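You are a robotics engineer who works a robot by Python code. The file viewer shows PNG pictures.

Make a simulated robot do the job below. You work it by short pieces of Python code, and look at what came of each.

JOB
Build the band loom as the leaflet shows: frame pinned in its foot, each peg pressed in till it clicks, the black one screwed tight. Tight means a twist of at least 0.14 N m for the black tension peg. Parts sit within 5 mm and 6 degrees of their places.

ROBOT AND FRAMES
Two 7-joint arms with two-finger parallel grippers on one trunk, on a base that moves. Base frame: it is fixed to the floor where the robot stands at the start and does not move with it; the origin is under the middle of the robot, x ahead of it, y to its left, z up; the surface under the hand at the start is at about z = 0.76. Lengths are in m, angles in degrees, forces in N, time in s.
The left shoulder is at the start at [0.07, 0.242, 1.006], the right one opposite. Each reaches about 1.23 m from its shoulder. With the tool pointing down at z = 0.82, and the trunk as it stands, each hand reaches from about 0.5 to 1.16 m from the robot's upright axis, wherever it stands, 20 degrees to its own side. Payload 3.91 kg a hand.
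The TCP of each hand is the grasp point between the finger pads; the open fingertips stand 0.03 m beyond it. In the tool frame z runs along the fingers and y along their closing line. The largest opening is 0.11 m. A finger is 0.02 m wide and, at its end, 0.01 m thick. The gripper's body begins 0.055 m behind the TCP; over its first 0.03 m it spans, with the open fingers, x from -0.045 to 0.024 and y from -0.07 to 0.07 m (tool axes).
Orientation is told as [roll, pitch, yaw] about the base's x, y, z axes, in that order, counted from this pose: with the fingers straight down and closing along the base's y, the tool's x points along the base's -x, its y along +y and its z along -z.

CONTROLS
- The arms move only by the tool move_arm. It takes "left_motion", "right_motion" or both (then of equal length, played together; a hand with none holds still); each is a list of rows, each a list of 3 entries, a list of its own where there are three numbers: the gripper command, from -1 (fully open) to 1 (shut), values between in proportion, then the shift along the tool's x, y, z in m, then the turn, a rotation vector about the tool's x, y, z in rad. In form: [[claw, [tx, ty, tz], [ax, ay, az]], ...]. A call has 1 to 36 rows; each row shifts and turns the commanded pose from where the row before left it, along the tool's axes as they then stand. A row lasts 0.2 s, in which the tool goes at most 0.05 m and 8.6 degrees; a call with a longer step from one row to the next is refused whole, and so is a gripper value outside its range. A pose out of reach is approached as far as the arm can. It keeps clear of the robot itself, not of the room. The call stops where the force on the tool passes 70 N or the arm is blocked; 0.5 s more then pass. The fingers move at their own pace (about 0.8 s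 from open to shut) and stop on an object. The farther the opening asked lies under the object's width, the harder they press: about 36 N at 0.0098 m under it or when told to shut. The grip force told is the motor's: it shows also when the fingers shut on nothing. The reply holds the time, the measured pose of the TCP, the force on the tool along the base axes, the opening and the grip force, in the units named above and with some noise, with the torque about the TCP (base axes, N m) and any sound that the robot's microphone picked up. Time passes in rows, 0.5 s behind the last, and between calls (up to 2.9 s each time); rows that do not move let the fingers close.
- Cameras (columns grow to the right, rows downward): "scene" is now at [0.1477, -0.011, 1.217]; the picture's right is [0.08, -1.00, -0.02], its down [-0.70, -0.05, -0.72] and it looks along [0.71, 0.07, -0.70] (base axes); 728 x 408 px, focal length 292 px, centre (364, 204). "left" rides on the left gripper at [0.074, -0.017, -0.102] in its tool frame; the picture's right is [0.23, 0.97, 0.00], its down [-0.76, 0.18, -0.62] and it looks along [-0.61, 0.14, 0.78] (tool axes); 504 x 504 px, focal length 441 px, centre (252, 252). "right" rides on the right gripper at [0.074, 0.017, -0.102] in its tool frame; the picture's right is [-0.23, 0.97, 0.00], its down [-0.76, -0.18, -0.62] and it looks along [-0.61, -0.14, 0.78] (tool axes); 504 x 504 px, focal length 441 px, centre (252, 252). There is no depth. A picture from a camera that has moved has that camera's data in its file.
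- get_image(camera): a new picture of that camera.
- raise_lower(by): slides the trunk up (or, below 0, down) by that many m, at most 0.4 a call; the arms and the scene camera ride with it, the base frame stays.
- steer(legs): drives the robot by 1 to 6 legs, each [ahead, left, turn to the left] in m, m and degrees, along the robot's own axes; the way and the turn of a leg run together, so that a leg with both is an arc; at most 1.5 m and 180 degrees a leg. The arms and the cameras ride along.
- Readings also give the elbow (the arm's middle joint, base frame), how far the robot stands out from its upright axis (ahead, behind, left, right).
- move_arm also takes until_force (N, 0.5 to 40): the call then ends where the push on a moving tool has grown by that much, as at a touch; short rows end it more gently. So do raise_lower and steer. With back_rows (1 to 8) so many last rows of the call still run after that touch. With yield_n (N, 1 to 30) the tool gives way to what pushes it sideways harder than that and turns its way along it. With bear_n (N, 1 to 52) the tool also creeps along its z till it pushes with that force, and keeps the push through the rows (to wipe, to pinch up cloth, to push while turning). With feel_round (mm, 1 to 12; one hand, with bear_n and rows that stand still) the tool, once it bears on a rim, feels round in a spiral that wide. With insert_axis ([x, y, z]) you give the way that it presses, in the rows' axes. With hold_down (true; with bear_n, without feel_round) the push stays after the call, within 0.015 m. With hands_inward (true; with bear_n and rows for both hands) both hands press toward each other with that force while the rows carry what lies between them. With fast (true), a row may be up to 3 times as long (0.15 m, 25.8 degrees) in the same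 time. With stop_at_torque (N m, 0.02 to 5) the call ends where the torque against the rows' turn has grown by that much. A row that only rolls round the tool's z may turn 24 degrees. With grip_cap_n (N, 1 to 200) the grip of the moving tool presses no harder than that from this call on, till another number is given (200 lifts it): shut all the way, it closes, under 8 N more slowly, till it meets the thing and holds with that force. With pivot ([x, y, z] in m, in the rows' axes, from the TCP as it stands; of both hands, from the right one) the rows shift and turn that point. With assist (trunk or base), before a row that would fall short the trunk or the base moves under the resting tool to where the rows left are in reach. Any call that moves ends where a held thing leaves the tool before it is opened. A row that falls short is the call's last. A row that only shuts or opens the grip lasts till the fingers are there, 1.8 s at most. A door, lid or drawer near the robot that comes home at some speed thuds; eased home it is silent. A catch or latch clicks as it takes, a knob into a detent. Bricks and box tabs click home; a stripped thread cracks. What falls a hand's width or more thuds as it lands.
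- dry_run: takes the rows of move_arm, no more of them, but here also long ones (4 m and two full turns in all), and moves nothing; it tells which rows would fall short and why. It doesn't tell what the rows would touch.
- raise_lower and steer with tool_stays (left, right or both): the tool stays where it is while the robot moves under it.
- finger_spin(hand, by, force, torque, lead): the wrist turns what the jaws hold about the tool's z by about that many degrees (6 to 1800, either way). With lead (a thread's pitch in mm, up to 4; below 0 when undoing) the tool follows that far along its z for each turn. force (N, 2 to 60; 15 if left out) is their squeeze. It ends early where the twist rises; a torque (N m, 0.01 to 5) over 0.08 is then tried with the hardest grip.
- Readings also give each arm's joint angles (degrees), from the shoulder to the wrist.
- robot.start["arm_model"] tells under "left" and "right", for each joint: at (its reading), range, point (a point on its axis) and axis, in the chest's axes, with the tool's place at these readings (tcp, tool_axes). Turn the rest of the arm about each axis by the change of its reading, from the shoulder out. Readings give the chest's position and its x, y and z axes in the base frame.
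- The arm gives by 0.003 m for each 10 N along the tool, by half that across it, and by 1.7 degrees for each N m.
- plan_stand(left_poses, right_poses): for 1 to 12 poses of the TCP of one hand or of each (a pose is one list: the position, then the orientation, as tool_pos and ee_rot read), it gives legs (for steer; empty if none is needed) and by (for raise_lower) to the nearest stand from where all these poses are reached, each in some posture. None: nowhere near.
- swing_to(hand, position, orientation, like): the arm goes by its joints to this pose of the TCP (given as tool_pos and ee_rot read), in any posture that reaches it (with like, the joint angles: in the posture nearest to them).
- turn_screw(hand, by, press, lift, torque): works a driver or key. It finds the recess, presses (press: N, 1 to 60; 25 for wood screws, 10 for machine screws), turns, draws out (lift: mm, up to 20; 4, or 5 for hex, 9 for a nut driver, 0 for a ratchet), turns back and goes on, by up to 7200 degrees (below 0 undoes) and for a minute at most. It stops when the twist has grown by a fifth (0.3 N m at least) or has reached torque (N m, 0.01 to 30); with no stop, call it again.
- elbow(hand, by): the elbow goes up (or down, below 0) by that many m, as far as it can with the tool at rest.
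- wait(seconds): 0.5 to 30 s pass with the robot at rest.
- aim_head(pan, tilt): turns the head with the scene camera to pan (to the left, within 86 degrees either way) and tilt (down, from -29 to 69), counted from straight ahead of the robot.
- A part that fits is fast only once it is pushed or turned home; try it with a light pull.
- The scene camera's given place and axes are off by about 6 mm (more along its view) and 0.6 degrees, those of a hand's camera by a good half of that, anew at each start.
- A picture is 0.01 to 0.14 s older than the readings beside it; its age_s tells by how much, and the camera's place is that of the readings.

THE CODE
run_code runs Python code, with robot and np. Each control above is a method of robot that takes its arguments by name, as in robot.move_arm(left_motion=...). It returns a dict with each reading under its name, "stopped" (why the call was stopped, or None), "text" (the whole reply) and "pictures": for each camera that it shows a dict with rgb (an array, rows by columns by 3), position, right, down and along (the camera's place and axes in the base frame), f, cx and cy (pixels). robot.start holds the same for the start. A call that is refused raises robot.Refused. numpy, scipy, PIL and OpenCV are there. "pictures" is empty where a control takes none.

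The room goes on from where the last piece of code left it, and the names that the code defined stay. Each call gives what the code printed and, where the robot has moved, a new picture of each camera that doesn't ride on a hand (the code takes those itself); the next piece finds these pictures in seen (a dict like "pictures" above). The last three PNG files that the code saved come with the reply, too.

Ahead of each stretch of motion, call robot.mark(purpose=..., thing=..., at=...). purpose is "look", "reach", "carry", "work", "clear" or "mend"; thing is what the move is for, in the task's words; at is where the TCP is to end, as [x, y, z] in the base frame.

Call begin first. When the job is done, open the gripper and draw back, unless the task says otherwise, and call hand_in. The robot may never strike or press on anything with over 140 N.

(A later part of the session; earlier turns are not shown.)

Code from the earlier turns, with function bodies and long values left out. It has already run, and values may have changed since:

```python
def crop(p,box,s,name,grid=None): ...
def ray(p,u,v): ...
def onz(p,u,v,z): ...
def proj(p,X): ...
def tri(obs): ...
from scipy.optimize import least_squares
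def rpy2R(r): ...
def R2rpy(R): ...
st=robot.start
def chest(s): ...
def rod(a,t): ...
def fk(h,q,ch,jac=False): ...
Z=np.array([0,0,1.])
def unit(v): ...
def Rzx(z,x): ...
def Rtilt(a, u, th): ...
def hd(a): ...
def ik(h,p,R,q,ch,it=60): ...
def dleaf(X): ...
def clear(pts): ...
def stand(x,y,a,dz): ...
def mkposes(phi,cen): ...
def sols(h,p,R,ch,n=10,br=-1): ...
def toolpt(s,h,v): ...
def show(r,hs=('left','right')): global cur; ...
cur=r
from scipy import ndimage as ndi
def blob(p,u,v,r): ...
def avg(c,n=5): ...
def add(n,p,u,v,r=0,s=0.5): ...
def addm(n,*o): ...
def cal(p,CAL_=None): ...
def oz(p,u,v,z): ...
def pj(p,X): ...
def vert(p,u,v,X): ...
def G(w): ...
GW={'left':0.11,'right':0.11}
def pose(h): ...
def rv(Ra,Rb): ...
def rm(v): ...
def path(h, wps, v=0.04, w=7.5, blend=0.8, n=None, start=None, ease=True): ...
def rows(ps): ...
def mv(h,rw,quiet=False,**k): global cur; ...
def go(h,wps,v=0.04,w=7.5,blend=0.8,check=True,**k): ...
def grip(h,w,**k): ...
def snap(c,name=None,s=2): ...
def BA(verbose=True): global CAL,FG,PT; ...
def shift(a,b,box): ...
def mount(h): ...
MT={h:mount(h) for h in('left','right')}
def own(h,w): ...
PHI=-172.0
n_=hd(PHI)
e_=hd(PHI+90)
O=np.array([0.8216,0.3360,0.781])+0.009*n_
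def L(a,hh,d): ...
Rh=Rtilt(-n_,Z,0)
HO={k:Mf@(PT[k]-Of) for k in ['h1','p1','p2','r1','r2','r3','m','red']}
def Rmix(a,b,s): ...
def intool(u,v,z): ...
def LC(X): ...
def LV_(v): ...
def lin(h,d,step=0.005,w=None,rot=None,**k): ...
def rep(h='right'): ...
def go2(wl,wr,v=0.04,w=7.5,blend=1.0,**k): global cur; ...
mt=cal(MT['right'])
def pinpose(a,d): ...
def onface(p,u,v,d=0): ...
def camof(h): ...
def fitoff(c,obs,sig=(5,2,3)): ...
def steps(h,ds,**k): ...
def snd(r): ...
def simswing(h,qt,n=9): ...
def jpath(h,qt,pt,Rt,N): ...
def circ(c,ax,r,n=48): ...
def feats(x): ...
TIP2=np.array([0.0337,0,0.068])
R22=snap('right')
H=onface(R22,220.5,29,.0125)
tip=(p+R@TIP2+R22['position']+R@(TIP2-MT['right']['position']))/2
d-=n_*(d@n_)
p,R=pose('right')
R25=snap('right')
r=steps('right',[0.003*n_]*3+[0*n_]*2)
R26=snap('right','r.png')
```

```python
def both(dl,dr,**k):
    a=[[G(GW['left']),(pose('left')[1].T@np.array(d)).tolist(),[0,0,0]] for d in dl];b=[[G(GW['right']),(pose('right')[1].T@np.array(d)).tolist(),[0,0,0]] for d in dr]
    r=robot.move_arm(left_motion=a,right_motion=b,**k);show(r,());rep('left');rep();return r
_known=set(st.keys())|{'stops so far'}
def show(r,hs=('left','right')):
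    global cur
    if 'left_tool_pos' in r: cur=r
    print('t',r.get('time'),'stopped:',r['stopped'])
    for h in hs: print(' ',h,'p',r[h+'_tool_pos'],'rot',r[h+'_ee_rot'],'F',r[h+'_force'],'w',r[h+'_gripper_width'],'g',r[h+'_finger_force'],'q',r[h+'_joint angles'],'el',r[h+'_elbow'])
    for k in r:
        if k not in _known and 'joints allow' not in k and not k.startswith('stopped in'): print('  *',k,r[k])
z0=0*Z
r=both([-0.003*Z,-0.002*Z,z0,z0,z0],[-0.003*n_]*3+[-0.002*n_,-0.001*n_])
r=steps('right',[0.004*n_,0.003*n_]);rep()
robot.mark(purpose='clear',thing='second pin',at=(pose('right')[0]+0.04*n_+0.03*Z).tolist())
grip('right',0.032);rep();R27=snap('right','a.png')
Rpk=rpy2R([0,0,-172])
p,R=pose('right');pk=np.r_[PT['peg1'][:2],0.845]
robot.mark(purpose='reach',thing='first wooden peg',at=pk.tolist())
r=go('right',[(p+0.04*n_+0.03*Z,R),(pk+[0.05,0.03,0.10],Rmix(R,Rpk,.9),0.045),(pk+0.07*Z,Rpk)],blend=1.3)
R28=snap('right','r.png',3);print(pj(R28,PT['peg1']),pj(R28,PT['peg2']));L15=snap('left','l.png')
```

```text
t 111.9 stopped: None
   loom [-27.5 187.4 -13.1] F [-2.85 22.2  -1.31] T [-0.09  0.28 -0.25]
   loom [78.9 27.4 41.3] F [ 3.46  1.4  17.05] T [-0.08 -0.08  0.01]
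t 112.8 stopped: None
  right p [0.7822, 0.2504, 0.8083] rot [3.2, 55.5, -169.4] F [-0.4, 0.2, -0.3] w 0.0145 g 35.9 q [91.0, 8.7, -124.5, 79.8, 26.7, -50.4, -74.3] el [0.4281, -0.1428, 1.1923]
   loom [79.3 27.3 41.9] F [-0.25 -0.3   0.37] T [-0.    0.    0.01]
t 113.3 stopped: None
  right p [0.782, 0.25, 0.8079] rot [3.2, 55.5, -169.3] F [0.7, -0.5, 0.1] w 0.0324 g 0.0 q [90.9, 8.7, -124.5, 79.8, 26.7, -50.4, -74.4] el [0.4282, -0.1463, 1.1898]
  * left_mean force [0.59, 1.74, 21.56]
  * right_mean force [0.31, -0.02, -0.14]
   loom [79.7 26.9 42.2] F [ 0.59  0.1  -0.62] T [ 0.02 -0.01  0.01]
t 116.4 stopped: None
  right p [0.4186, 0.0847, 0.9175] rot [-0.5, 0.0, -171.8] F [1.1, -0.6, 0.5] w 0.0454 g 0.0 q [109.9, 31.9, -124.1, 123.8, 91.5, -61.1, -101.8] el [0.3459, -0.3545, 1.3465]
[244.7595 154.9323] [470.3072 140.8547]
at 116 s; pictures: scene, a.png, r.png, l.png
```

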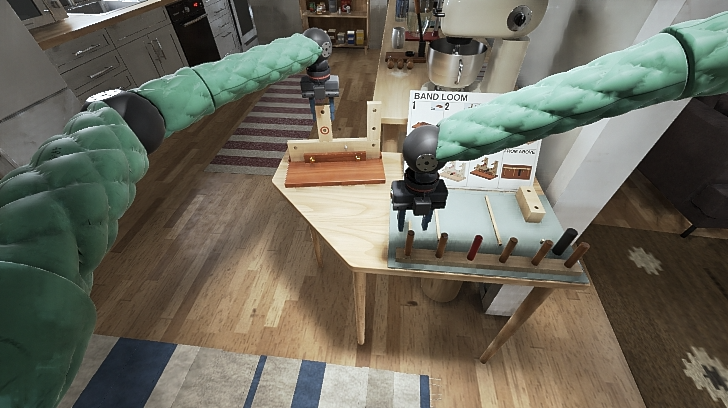

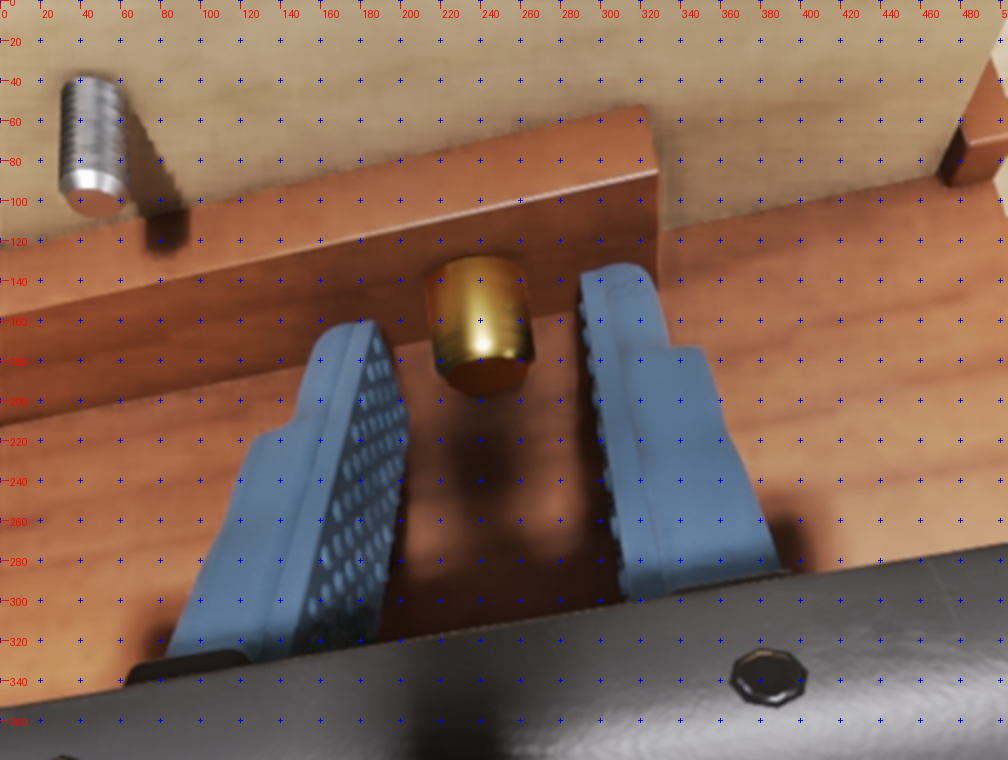

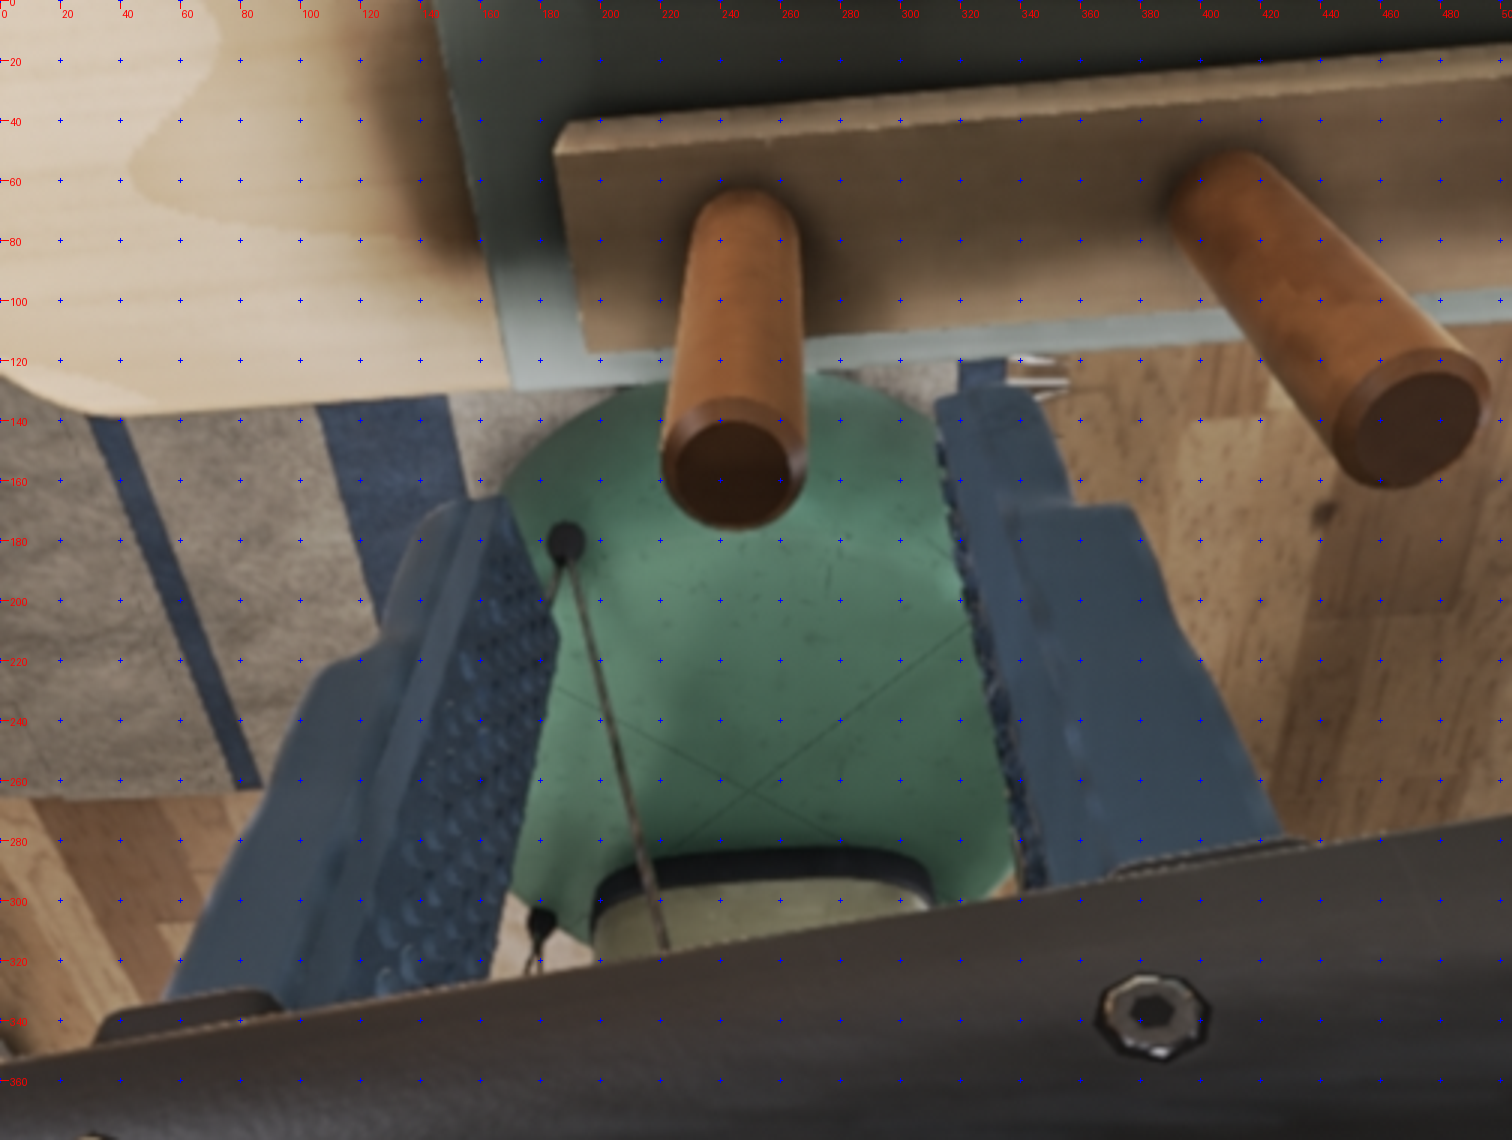

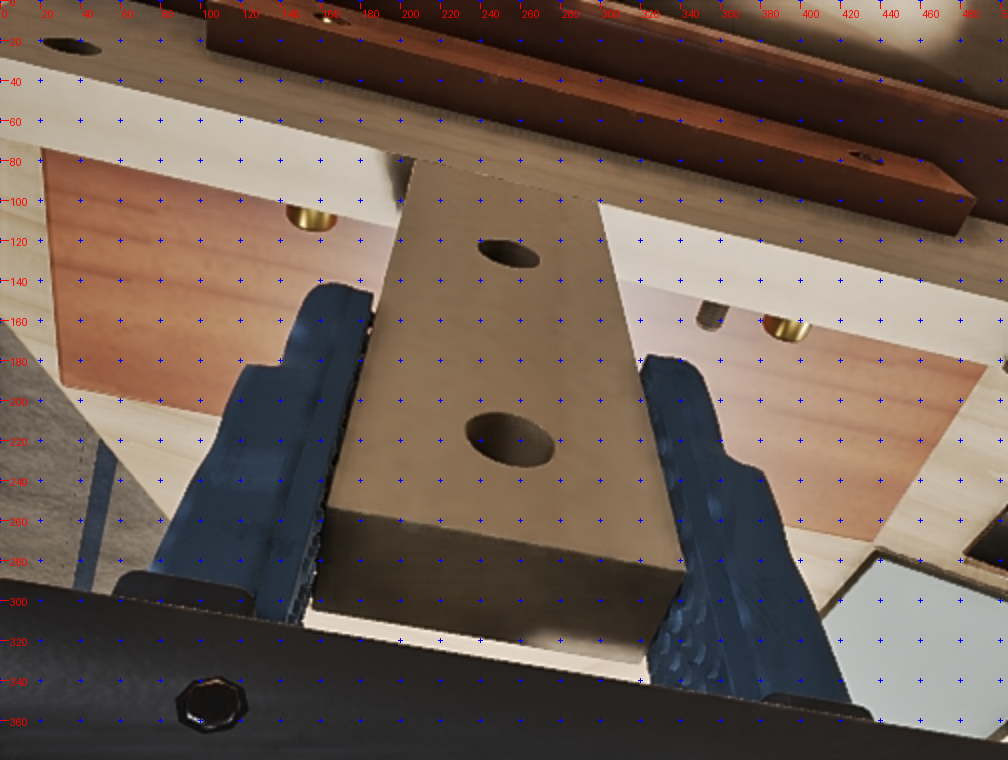

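```python
print(oz(R28,244.2,157.3,.870),oz(R28,248.5,79,.787),oz(R28,473,141.5,.870),oz(R28,409,67,.787))
LM=[((-27.7,188.3,-18),255,219.3),((-27.7,122.2,-18),254.3,126.5),((-135.2,57,-18),36,23),((110,34.3,-30.5),486.5,100.7),((110,34.3,-18.5),478,118),((-168,0,121),31,192),((168,0,121),435,271),((-110,34.3,-18.5),103.5,24.5)]
def fitloom(p,LM):
    c=cal(p)
    def f(x):
        n=hd(PHI+x[3]);e=hd(PHI+90+x[3]);o=O+(x[0]*e_+x[1]*Z+x[2]*n_)/1000
        return np.concatenate([proj(c,o+(m[0]*e+m[1]*Z+(m[2]+m[1]*np.radians(x[4]))*n)/1000)-[u,v] for m,u,v in LM])
    s=least_squares(f,np.zeros(5));print('loom de,dh,dn,dyaw,lean',np.round(s.x,2),np.round(s.fun,1));return s.x
x=fitloom(L15,LM)
def setloom(de,dn,dyaw):
    global O,PHI,n_,e_,Rh
    O=O+(de*e_+dn*n_)/1000;PHI+=dyaw;n_=hd(PHI);e_=hd(PHI+90);Rh=Rtilt(-n_,Z,0)
setloom(x[0],x[2]+120*np.radians(x[4]),x[3])
pk=np.r_[(0.7*oz(R28,244.2,157.3,.870)+0.3*oz(R28,248.5,79,.787))[:2],0.845]
r=go('right',[(pk,Rpk,0.036)],v=0.03);R29=snap('right');grip('right',0);R30=snap('right','a.png');pg=pose('right')
def holeat(k,d): return L(HO[k][0],HO[k][1],d)
robot.mark(purpose='carry',thing='first wooden peg',at=holeat('m',0.058).tolist())
p,R=pose('right')
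r=go('right',[(p+0.045*Z,R),([0.58,0.27,0.96],Rmix(R,Rh,.7)),(holeat('m',0.10),Rh)],0.035,7.5,0.6);rep()
R31=snap('right','r.png',3);L16=snap('left','l.png')
```

```text
[0.4176 0.0856 0.87  ] [0.4194 0.0852 0.787 ] [0.4166 0.0045 0.87  ] [0.4181 0.005  0.787 ]
loom de,dh,dn,dyaw,lean [ 1.32 -0.76 -2.76  0.09  0.76] [-0.2  0.1 -0.1 -0.   1.  -0.6  1.2 -1.2 -1.3  1.   0.   0.7 -0.   0.4 -0.5  0. ]
t 117.6 stopped: None
  right p [0.4189, 0.0839, 0.8443] rot [0.1, -0.3, -172.2] F [-0.7, -0.5, 0.1] w 0.0373 g 0.0 q [104.3, 29.9, -127.3, 121.4, 84.9, -58.1, -98.8] el [0.3633, -0.3367, 1.3024]
t 118.1 stopped: None
  right p [0.419, 0.0844, 0.8425] rot [0.0, -0.3, -172.2] F [0.0, 1.7, 0.1] w 0.0169 g 36.1 q [104.3, 29.8, -127.2, 121.3, 85.0, -58.1, -98.9] el [0.364, -0.3397, 1.2987]
  * left_mean force [1.22, 2.59, 20.41]
  * right_mean force [0.13, 0.29, -0.43]
t 121.8 stopped: None
  right p [0.71, 0.349, 0.971] rot [145.6, 89.8, -26.2] F [0.2, -0.7, -0.9] w 0.0169 g 36.0 q [99.2, 1.3, -127.3, 91.1, 1.0, -78.4, -52.3] el [0.4289, -0.075, 1.2642]
   loom [-29.9 190.  100.8] F [ 0.72 -0.9  -0.1 ] T [ 0.04  0.01 -0.01]
at 122 s; pictures: scene, a.png, r.png, l.png
```

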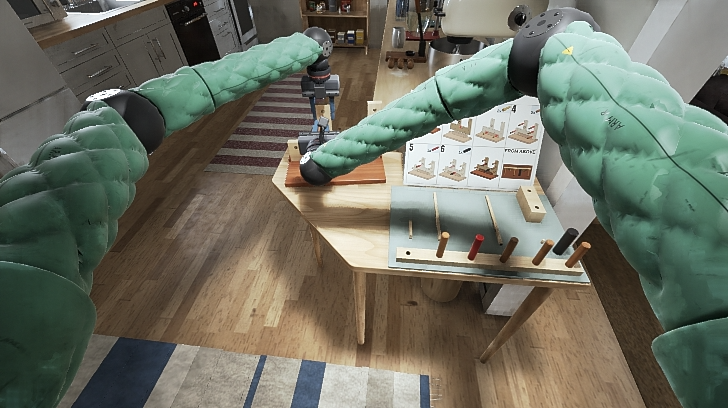

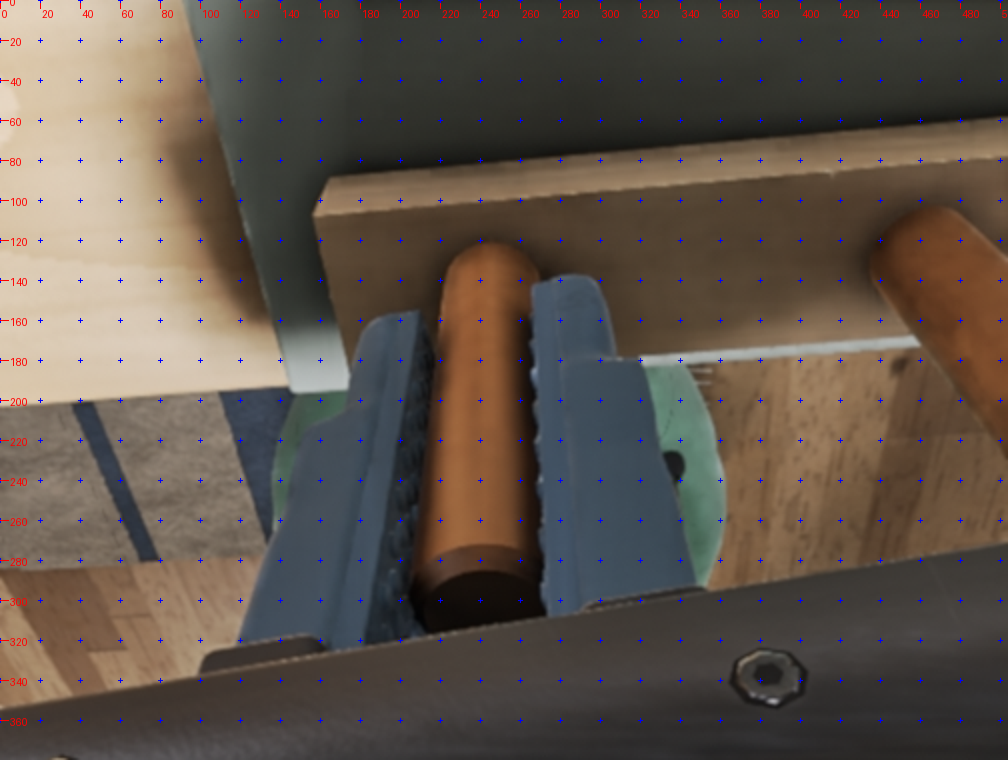

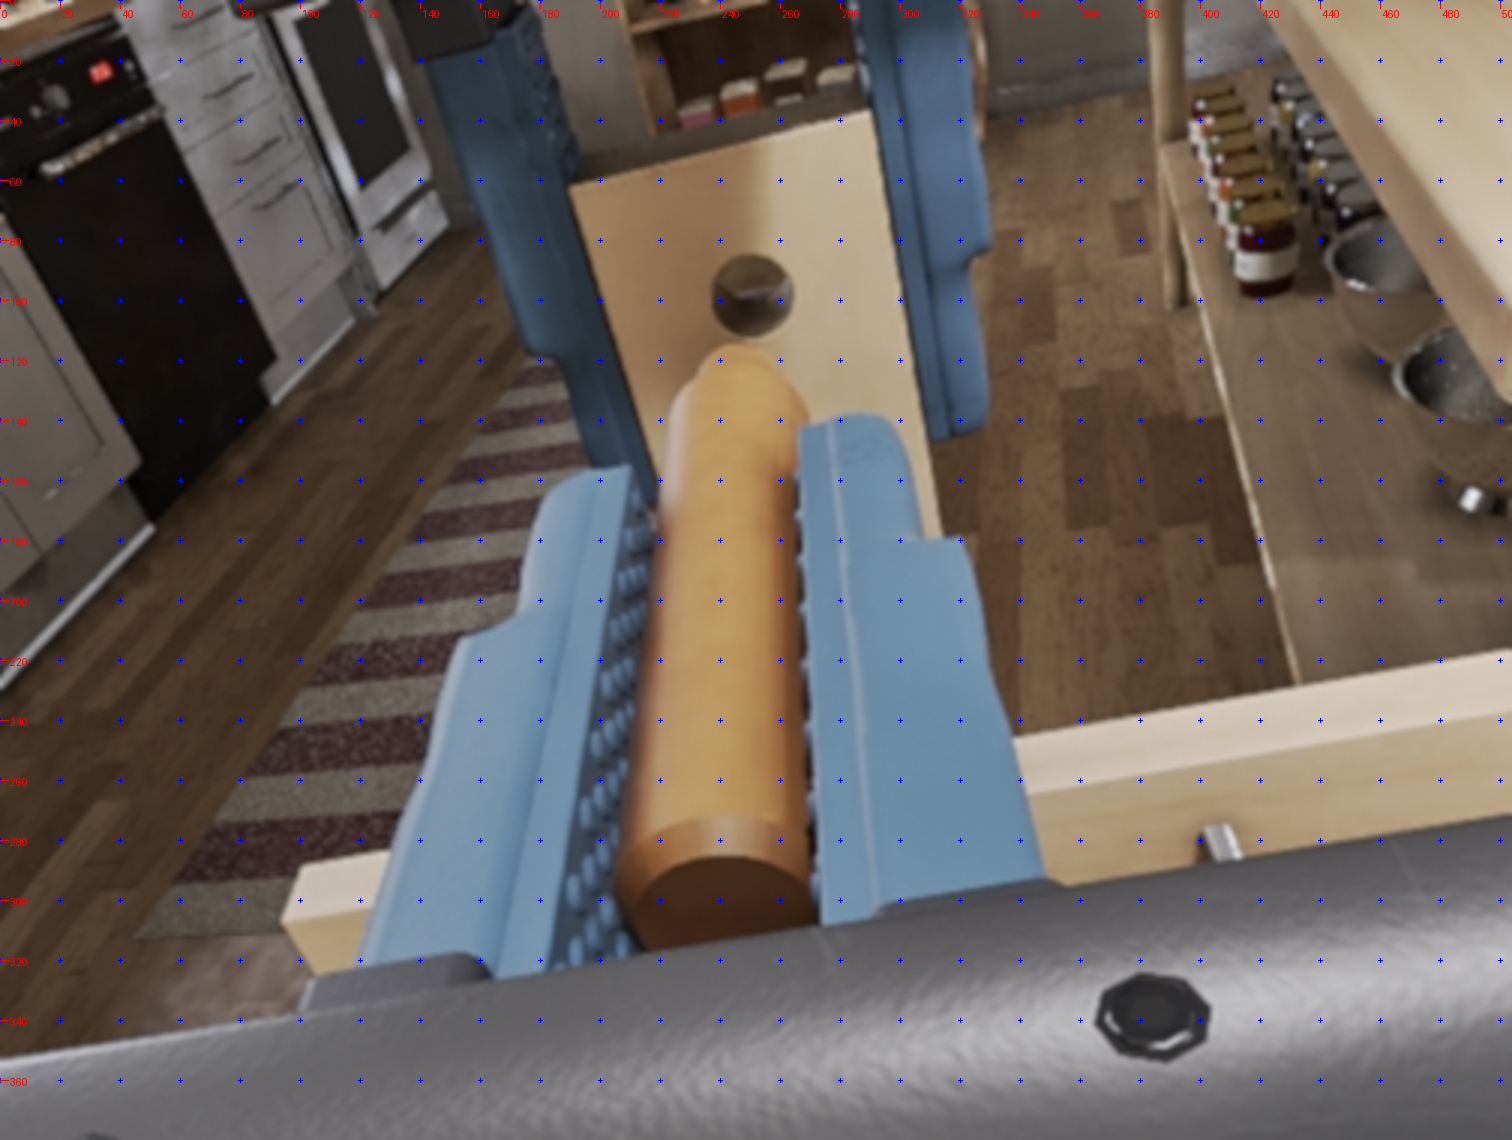

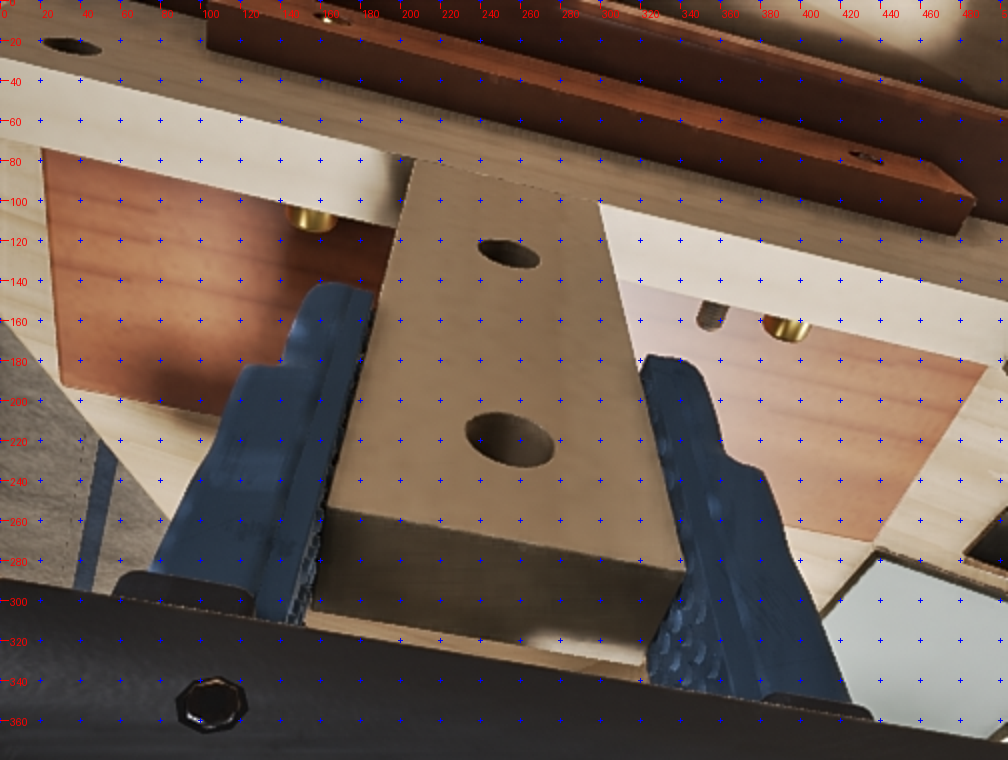

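```python
EZ=np.array([0,0,1.])
def xfromv(v,z,r):
    return least_squares(lambda x:[min(proj(mt,q)[1] for q in circ(np.array([x[0]/1000,0,z]),EZ,r))-v],[0.1],diff_step=0.1).x[0]
print('shoulder x',xfromv(121,0.0565,0.0085),'top x',xfromv(272.3,-0.0245,0.0085),'tenon',[xfromv(114.3,0.0565+l,0.0055) for l in (0.012,0.014,0.016)])
print('from pickup',pg[1].T@(oz(R28,248.5,79,.787)-pg[0]),pg[1].T@(oz(R28,244.2,157.3,.870)-pg[0]))
print('rack top',tri([(cal(R28),184.5,51.3),(cal(R30),157,108)]))
print('hole in tool',intool(250.7,98.5,0.1008),'post',intool(190,62,.1008),intool(290,37,.1008),intool(264.3,97,.1008)-intool(237,100,.1008))
print(proj(mt,[0,0,0.0565]),proj(mt,[0,0,0.07]),proj(mt,[0,0,-0.0245]))
crop(R31,(200,70,290,170),10,'a.png',10)
```

```text
shoulder x -0.9722805121313465 top x -4.029632420493447 tenon [np.float64(-0.1093243610020515), np.float64(-0.9121591778734356), np.float64(-1.714993996330621)]
from pickup [ 0.0008 -0.0008  0.0555] [-0.0014 -0.0014 -0.0275]
rack top (array([0.4368, 0.1139, 0.7935]), [array([0.3, 0.2]), array([-0.4, -0.2])])
hole in tool [-0.0001  0.0013  0.1008] post [ 0.0214 -0.0207  0.1008] [0.0212 0.0235 0.1008] [-0.0015  0.0125  0.    ]
[246.4929 140.2202] [246.9528 125.9206] [241.777  286.8554]
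at 122 s; pictures: a.png
```

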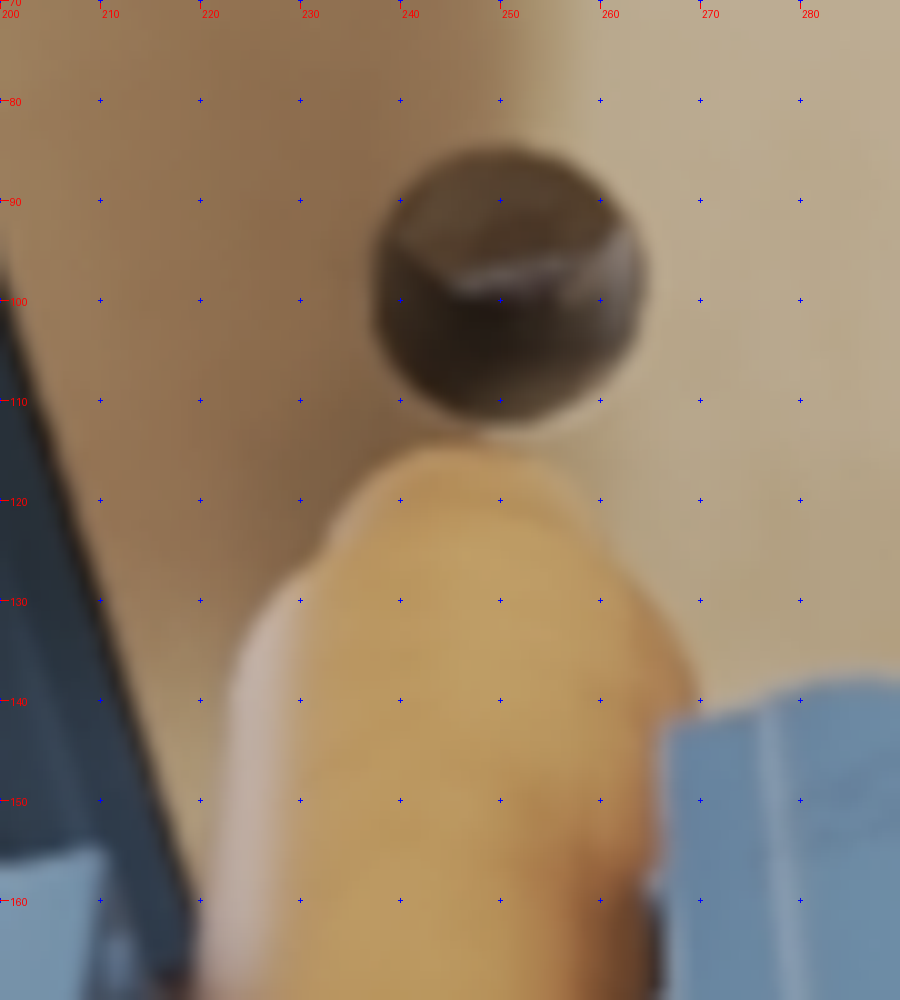

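```python
def tsteps(ds,h='right',**k): return mv(h,[[G(GW[h]),list(map(float,d)),[0,0,0]] for d in ds],**k)
robot.mark(purpose='work',thing='first wooden peg',at=holeat('m',0.055).tolist())
r=tsteps([[-0.0003,0.0007,0.005]]*2+[[0,0,0.005]]*2+[[0,0,0.003]]*10,until_force=7);rep();rep('left')
R32=snap('right','r.png',3)
```

```text
t 125.0 stopped: stopped in row 14 (right hand): the force on the tool changed by as much as was asked; the commanded pose now lies on the row's line, as far along as the tool got
  right p [0.7529, 0.3547, 0.9701] rot [163.3, 89.5, -8.5] F [2.1, 0.1, 0.6] w 0.0169 g 35.8 q [95.9, 2.0, -123.9, 84.9, -1.9, -73.7, -55.5] el [0.4306, -0.0845, 1.2359]
   loom [-29.5 189.1  57.5] F [ 0.2   0.6  -2.09] T [0.13 0.05 0.02]
   loom [-29.3 187.5 -13.7] F [ 0.62 -0.3   2.01] T [ 0.07  0.01 -0.01]
at 125 s; pictures: scene, r.png
```

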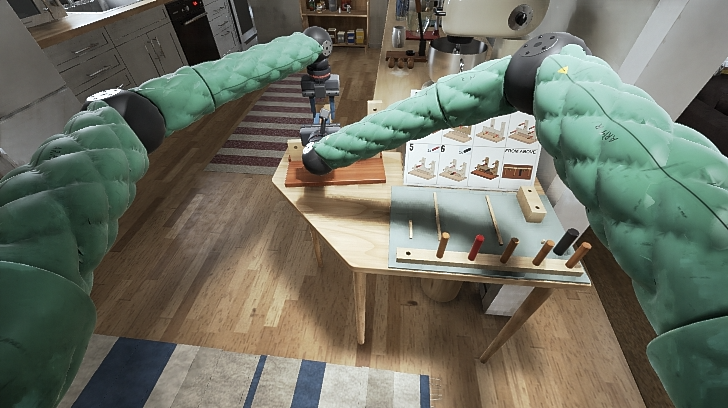

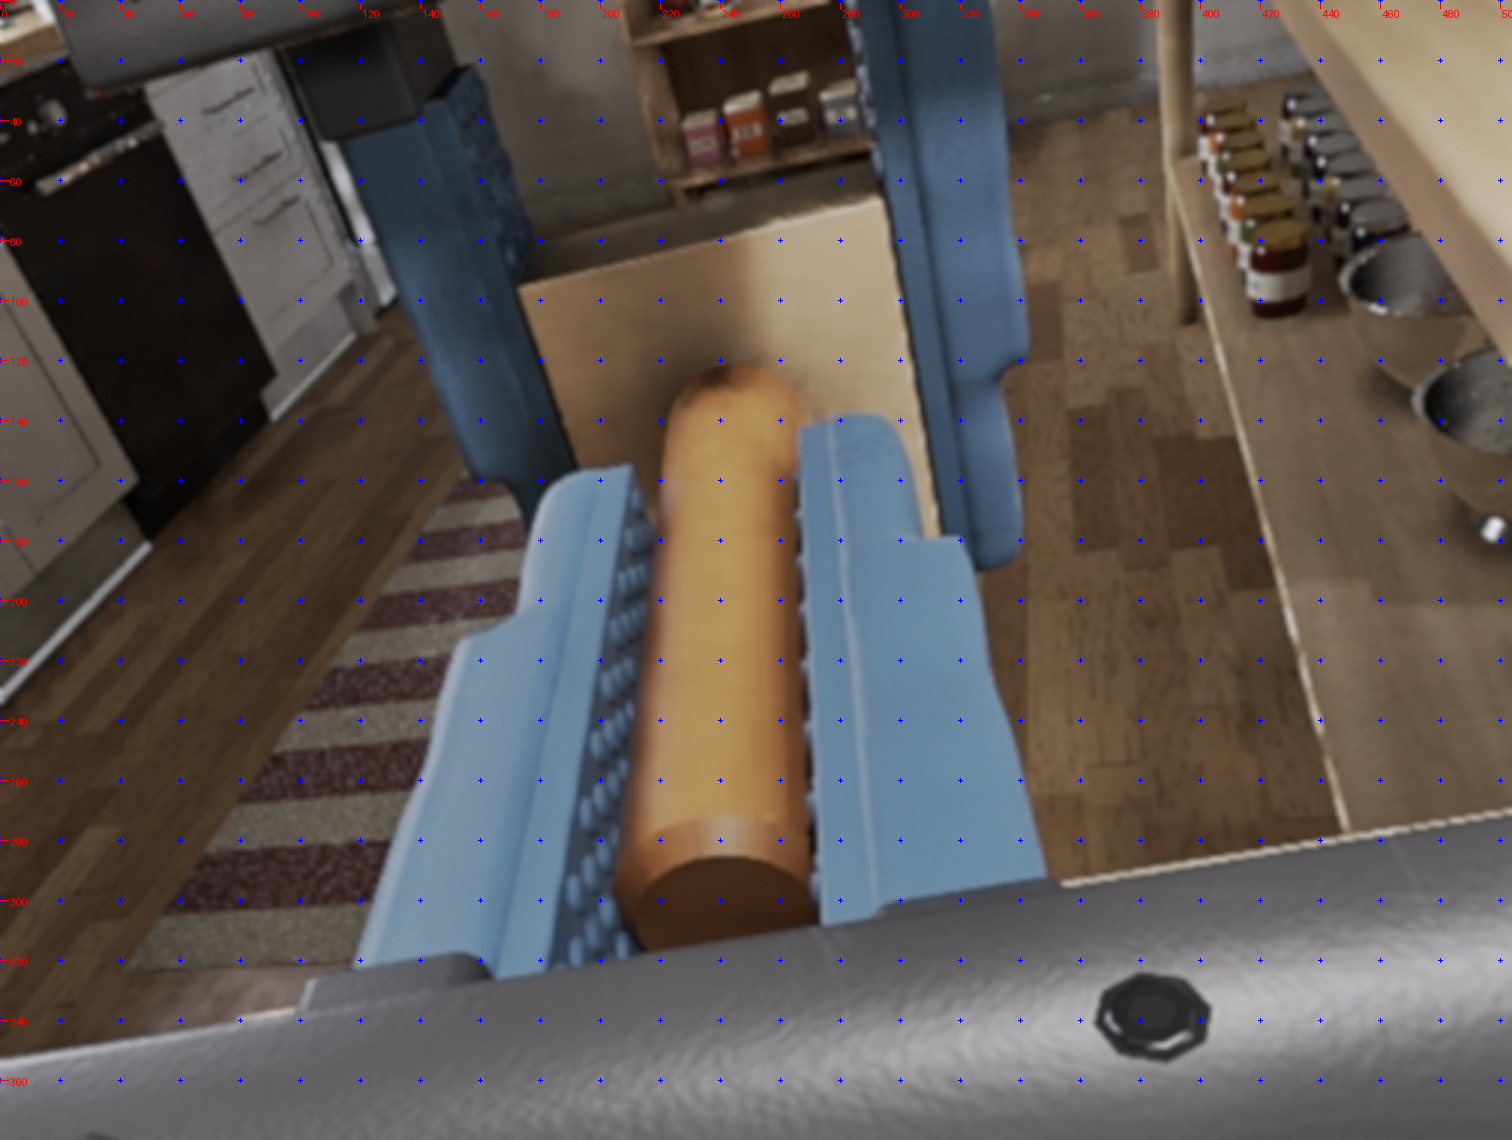

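```python
r=both([-0.002*Z+0.0005*n_]*3+[z0],[-0.0015*n_]*4);snd(r)
if 'click' not in r['text']:
    r=both([0.0005*n_]*3,[-0.001*n_]*3);snd(r)
R33=snap('right','r.png');L17=snap('left','l.png')
```

```text
t 126.0 stopped: None
   loom [-29.3 187.5 -13.7] F [-1.   11.9  -8.63] T [-0.14  0.   -0.14]
   loom [-29.5 189.   57.4] F [0.11 3.8  9.91] T [ 0.23 -0.02 -0.01]
   >> ['stops so far: 1, the hardest at 87 N']
t 126.9 stopped: None
  * heard snap
   loom [-29.3 187.5 -13.4] F [ 0.18 11.   -9.77] T [-0.08 -0.02 -0.03]
   loom [-27.9 189.5  53.1] F [ 0.55  5.2  10.38] T [ 0.27 -0.07 -0.  ]
   >> ['heard: snap', 'stops so far: 1, the hardest at 87 N']
at 127 s; pictures: scene, r.png, l.png
```

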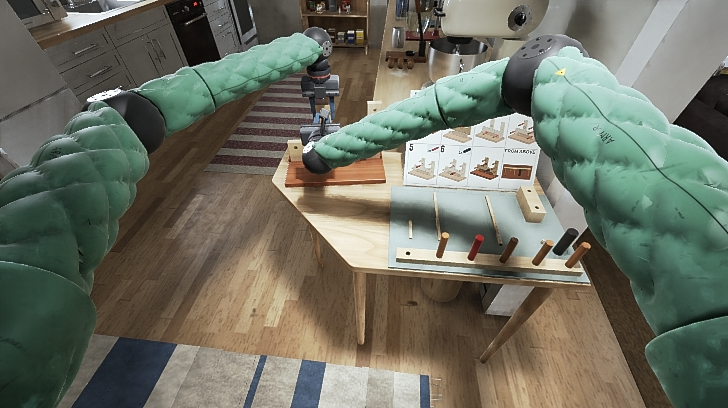

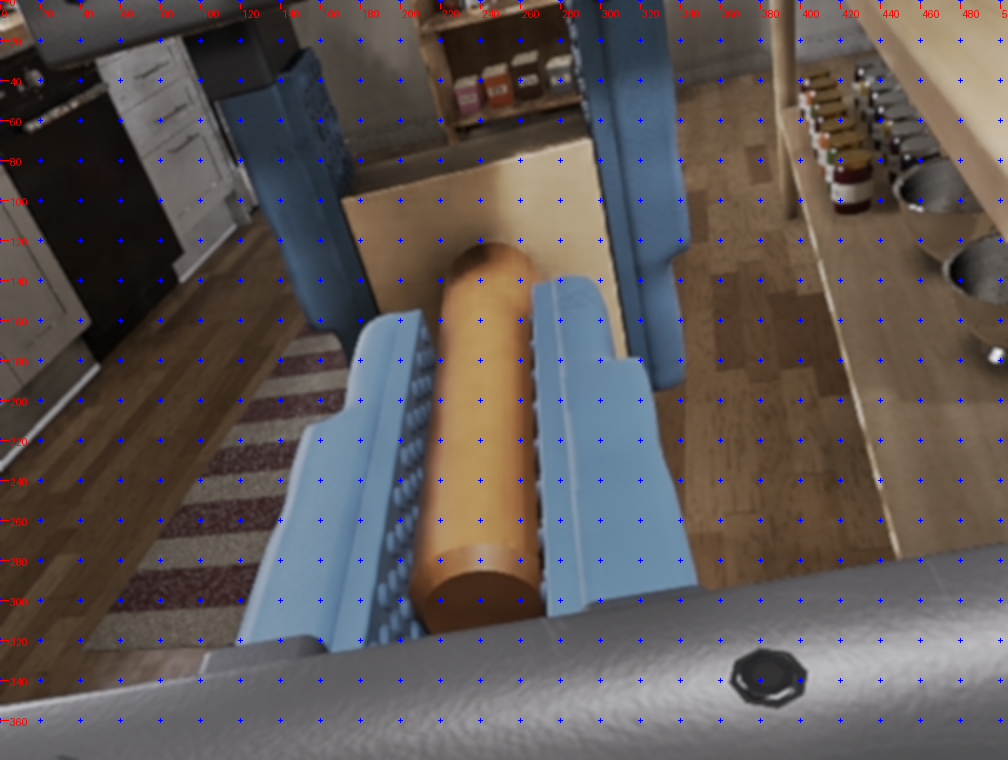

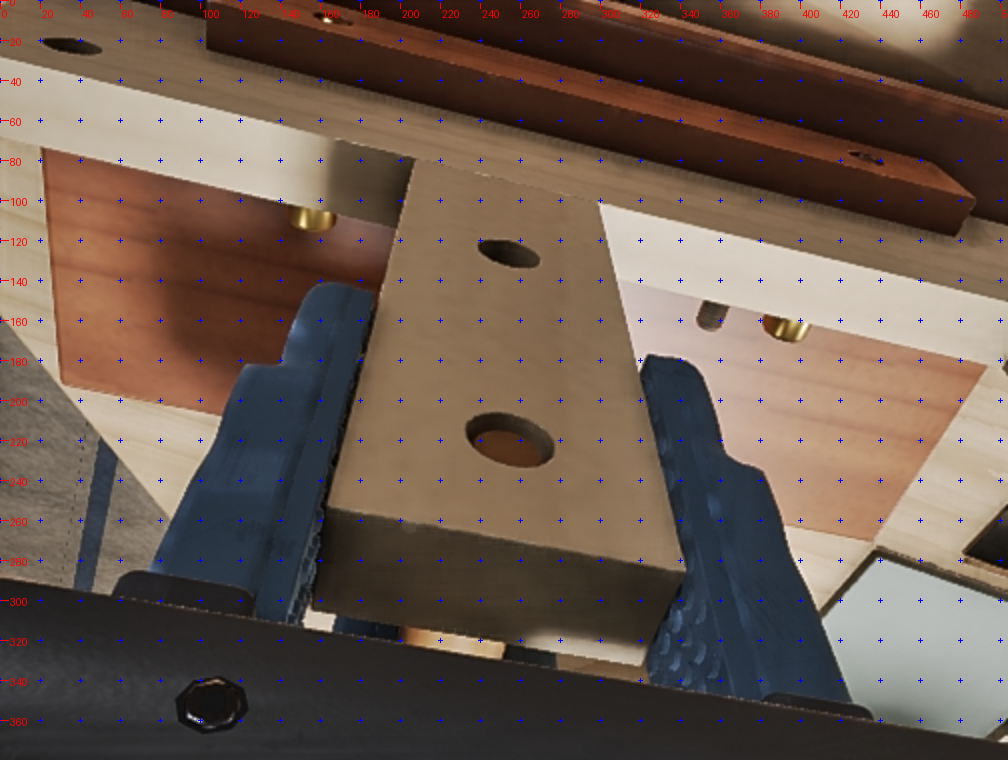

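```python
r=both([-0.001*n_]*2+[z0],[0.0025*n_+0.0004*Z]*2+[z0])
def Fn(h='right'): return float(np.array(cur[h+'_force'])@n_)
def release_to(name,key,thing,w=0.036):
    p,R=pose('right')
    robot.mark(purpose='clear',thing=name,at=(p+0.068*n_).tolist())
    grip('right',w,quiet=True)
    pk=np.r_[PT[key][:2],0.845];p,R=pose('right')
    robot.mark(purpose='reach',thing=thing,at=pk.tolist())
    a=p+0.078*n_;b=pk+[0.04,0.04,0.10];b[2]=max(b[2],0.945)
    r=go('right',[(a,R),(b,Rmix(R,Rpk,.9),0.04),(pk+0.07*Z,Rpk)],blend=0.5)
    return snap('right')
if Fn()<-2.5 and LC(pose('right')[0])[2]<55.5:
    R34=release_to('first wooden peg','peg2','second wooden peg');crop(R34,(0,0,504,380),2,'r.png',20);print(pj(R34,PT['peg2']))
```

```text
t 127.6 stopped: None
   loom [-29.2 187.6 -12.6] F [-0.27 11.7   1.17] T [ 0.08 -0.09 -0.03]
   loom [-27.9 190.   53.5] F [ 0.31  1.   -2.89] T [ 0.09 -0.02  0.  ]
t 133.2 stopped: None
  right p [0.416, 0.0058, 0.9174] rot [0.0, -0.1, -171.9] F [-0.2, 0.6, -0.6] w 0.0386 g 0.0 q [109.0, 42.3, -123.9, 126.8, 88.6, -65.0, -107.5] el [0.2927, -0.4338, 1.3188]
[247.8481 147.5987]
at 133 s; pictures: scene, r.png
```

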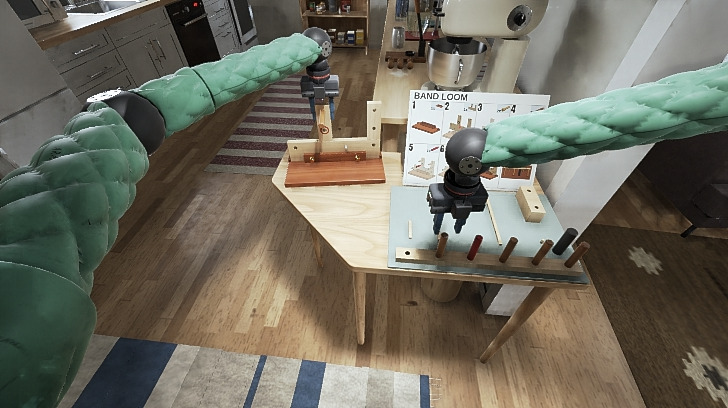

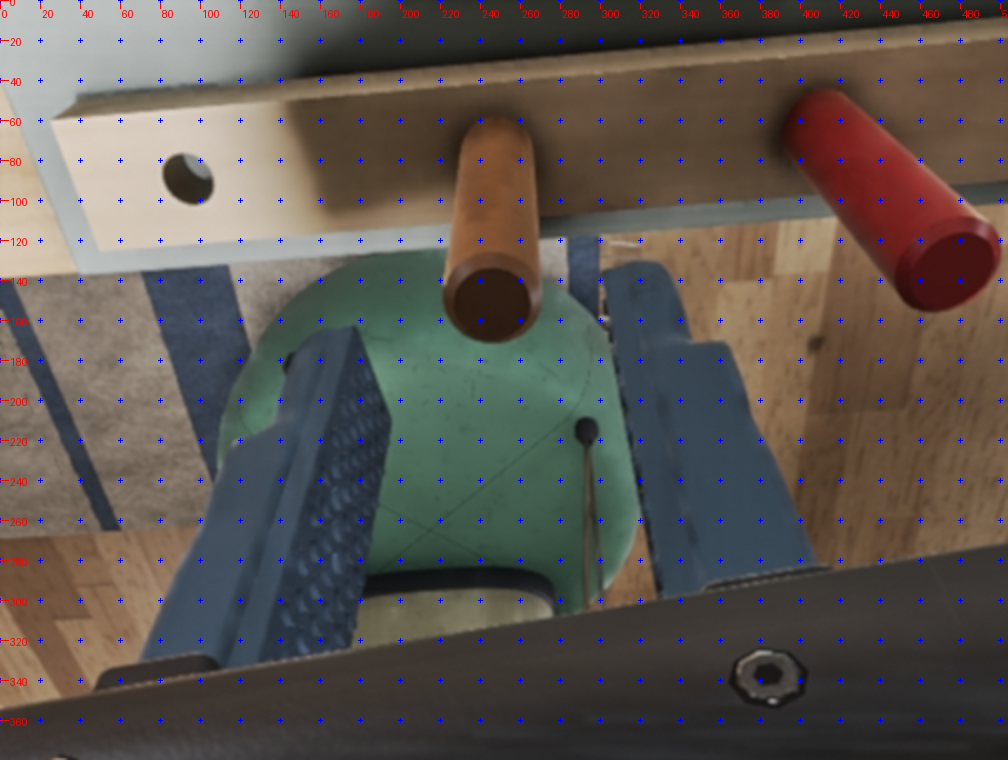

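```python
def samp(p,uv):
    uv=np.array(uv);return np.stack([ndi.map_coordinates(p['rgb'][...,c].astype(float),[uv[...,1]-.5,uv[...,0]-.5],order=1,mode='nearest') for c in range(3)],-1)
def findcirc(p,cam,C,ax,r,rad=12,dr=0.0006):
    c0=proj(cam,C);a=np.array([proj(cam,q) for q in circ(C,ax,r-dr)]);b=np.array([proj(cam,q) for q in circ(C,ax,r+dr)])
    g=np.arange(-rad,rad+.01,.25);D=np.stack(np.meshgrid(g,g),-1).reshape(-1,1,2)
    sc=np.sqrt(np.linalg.norm(samp(p,a+D)-samp(p,b+D),axis=-1)).mean(1);return c0+D[np.argmax(sc),0]
def pick(p,key):
    uv=findcirc(p,cal(p),np.r_[PT[key][:2],.870],Z,0.0071);X=oz(p,*uv,.870);print('top',uv,X,PT[key])
    pk=np.r_[X[0]+0.0004,X[1],0.845]
    r=go('right',[(pk,Rpk,0.036)],v=0.03)
    assert not r['stopped'] and np.linalg.norm(r['right_force'])<4
    grip('right',0);assert 0.015<cur['right_gripper_width']<0.019
    return snap('right'),pose('right')
def carry(k,name):
    robot.mark(purpose='carry',thing=name,at=holeat(k,0.055).tolist())
    p,R=pose('right');t=holeat(k,0.088);m=holeat(k,0.20)+0.05*e_;m[2]=max(m[2]+0.01,0.93)
    up=p+(0.045 if p[1]>-0.1 else 0.115)*Z
    wps=[(up,R)]+([] if p[1]>-0.1 else [([0.48,-0.04,0.975],Rmix(R,Rh,.3))])+[(m,Rmix(R,Rh,.75)),(t,Rh)]
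    r=go('right',wps,0.035,7.5,0.6 if p[1]>-0.1 else 1.2);rep()
def aim(k,name='r.png'):
    p=snap('right');P_,R=pose('right');C=R.T@(holeat(k,0)-P_);C2=R.T@(holeat(k,0)-p['position'])+MT['right']['position'];z=(C[2]+C2[2])/2
    uv=findcirc(p,mt,C,EZ,0.0064);X=intool(*uv,z);print('pred',C,C2,'uv',uv,'hole in tool',X)
    q=dict(p);q['rgb']=p['rgb'].copy();q['rgb'][int(uv[1]),int(uv[0])]=[0,255,0];crop(q,(150,50,350,330),4,name,10)
    return X,p
print('check on first',findcirc(R31,mt,np.array([0,0,.1008]),EZ,0.0064),findcirc(R28,cal(R28),np.r_[PT['peg1'][:2],.870],Z,0.0071))
G2,pg=pick(R34,'peg2');crop(G2,(150,50,350,330),4,'a.png',10)
carry('r3','second wooden peg');X,A2=aim('r3')
```

```text
check on first [250.8223  98.8856] [244.2541 159.5409]
top [245.5953 153.7056] [0.4146 0.0065 0.87  ] [0.4169 0.0054 0.8699]
t 134.4 stopped: None
  right p [0.4141, 0.0065, 0.8442] rot [0.0, -0.2, -171.9] F [0.0, -0.1, -0.7] w 0.0357 g 0.1 q [103.5, 40.3, -126.7, 124.5, 82.1, -61.2, -105.2] el [0.3136, -0.4223, 1.282]
t 135.2 stopped: None
  right p [0.4147, 0.0059, 0.8446] rot [0.0, -0.2, -171.9] F [0.2, -1.9, 0.8] w 0.0165 g 36.2 q [103.5, 40.4, -126.7, 124.6, 82.1, -61.3, -105.2] el [0.312, -0.4215, 1.2834]
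  * left_mean force [0.3, 3.66, 12.02]
  * right_mean force [-0.23, -0.44, 0.07]
t 139.6 stopped: None
  right p [0.747, 0.1845, 0.971] rot [-121.2, 89.8, 66.6] F [-0.1, -0.5, -0.2] w 0.0168 g 35.6 q [91.9, 22.0, -117.3, 97.9, -12.8, -70.9, -61.3] el [0.4051, -0.2652, 1.2012]
   loom [138.2 190.   87.3] F [ 0.48 -0.2   0.17] T [-0.04  0.   -0.02]
pred [-0.0019 -0.0011  0.0873] [-0.0013 -0.002   0.0885] uv [242.6998 110.3103] hole in tool [ 0.0001 -0.0021  0.0879]
at 140 s; pictures: scene, a.png, r.png
```

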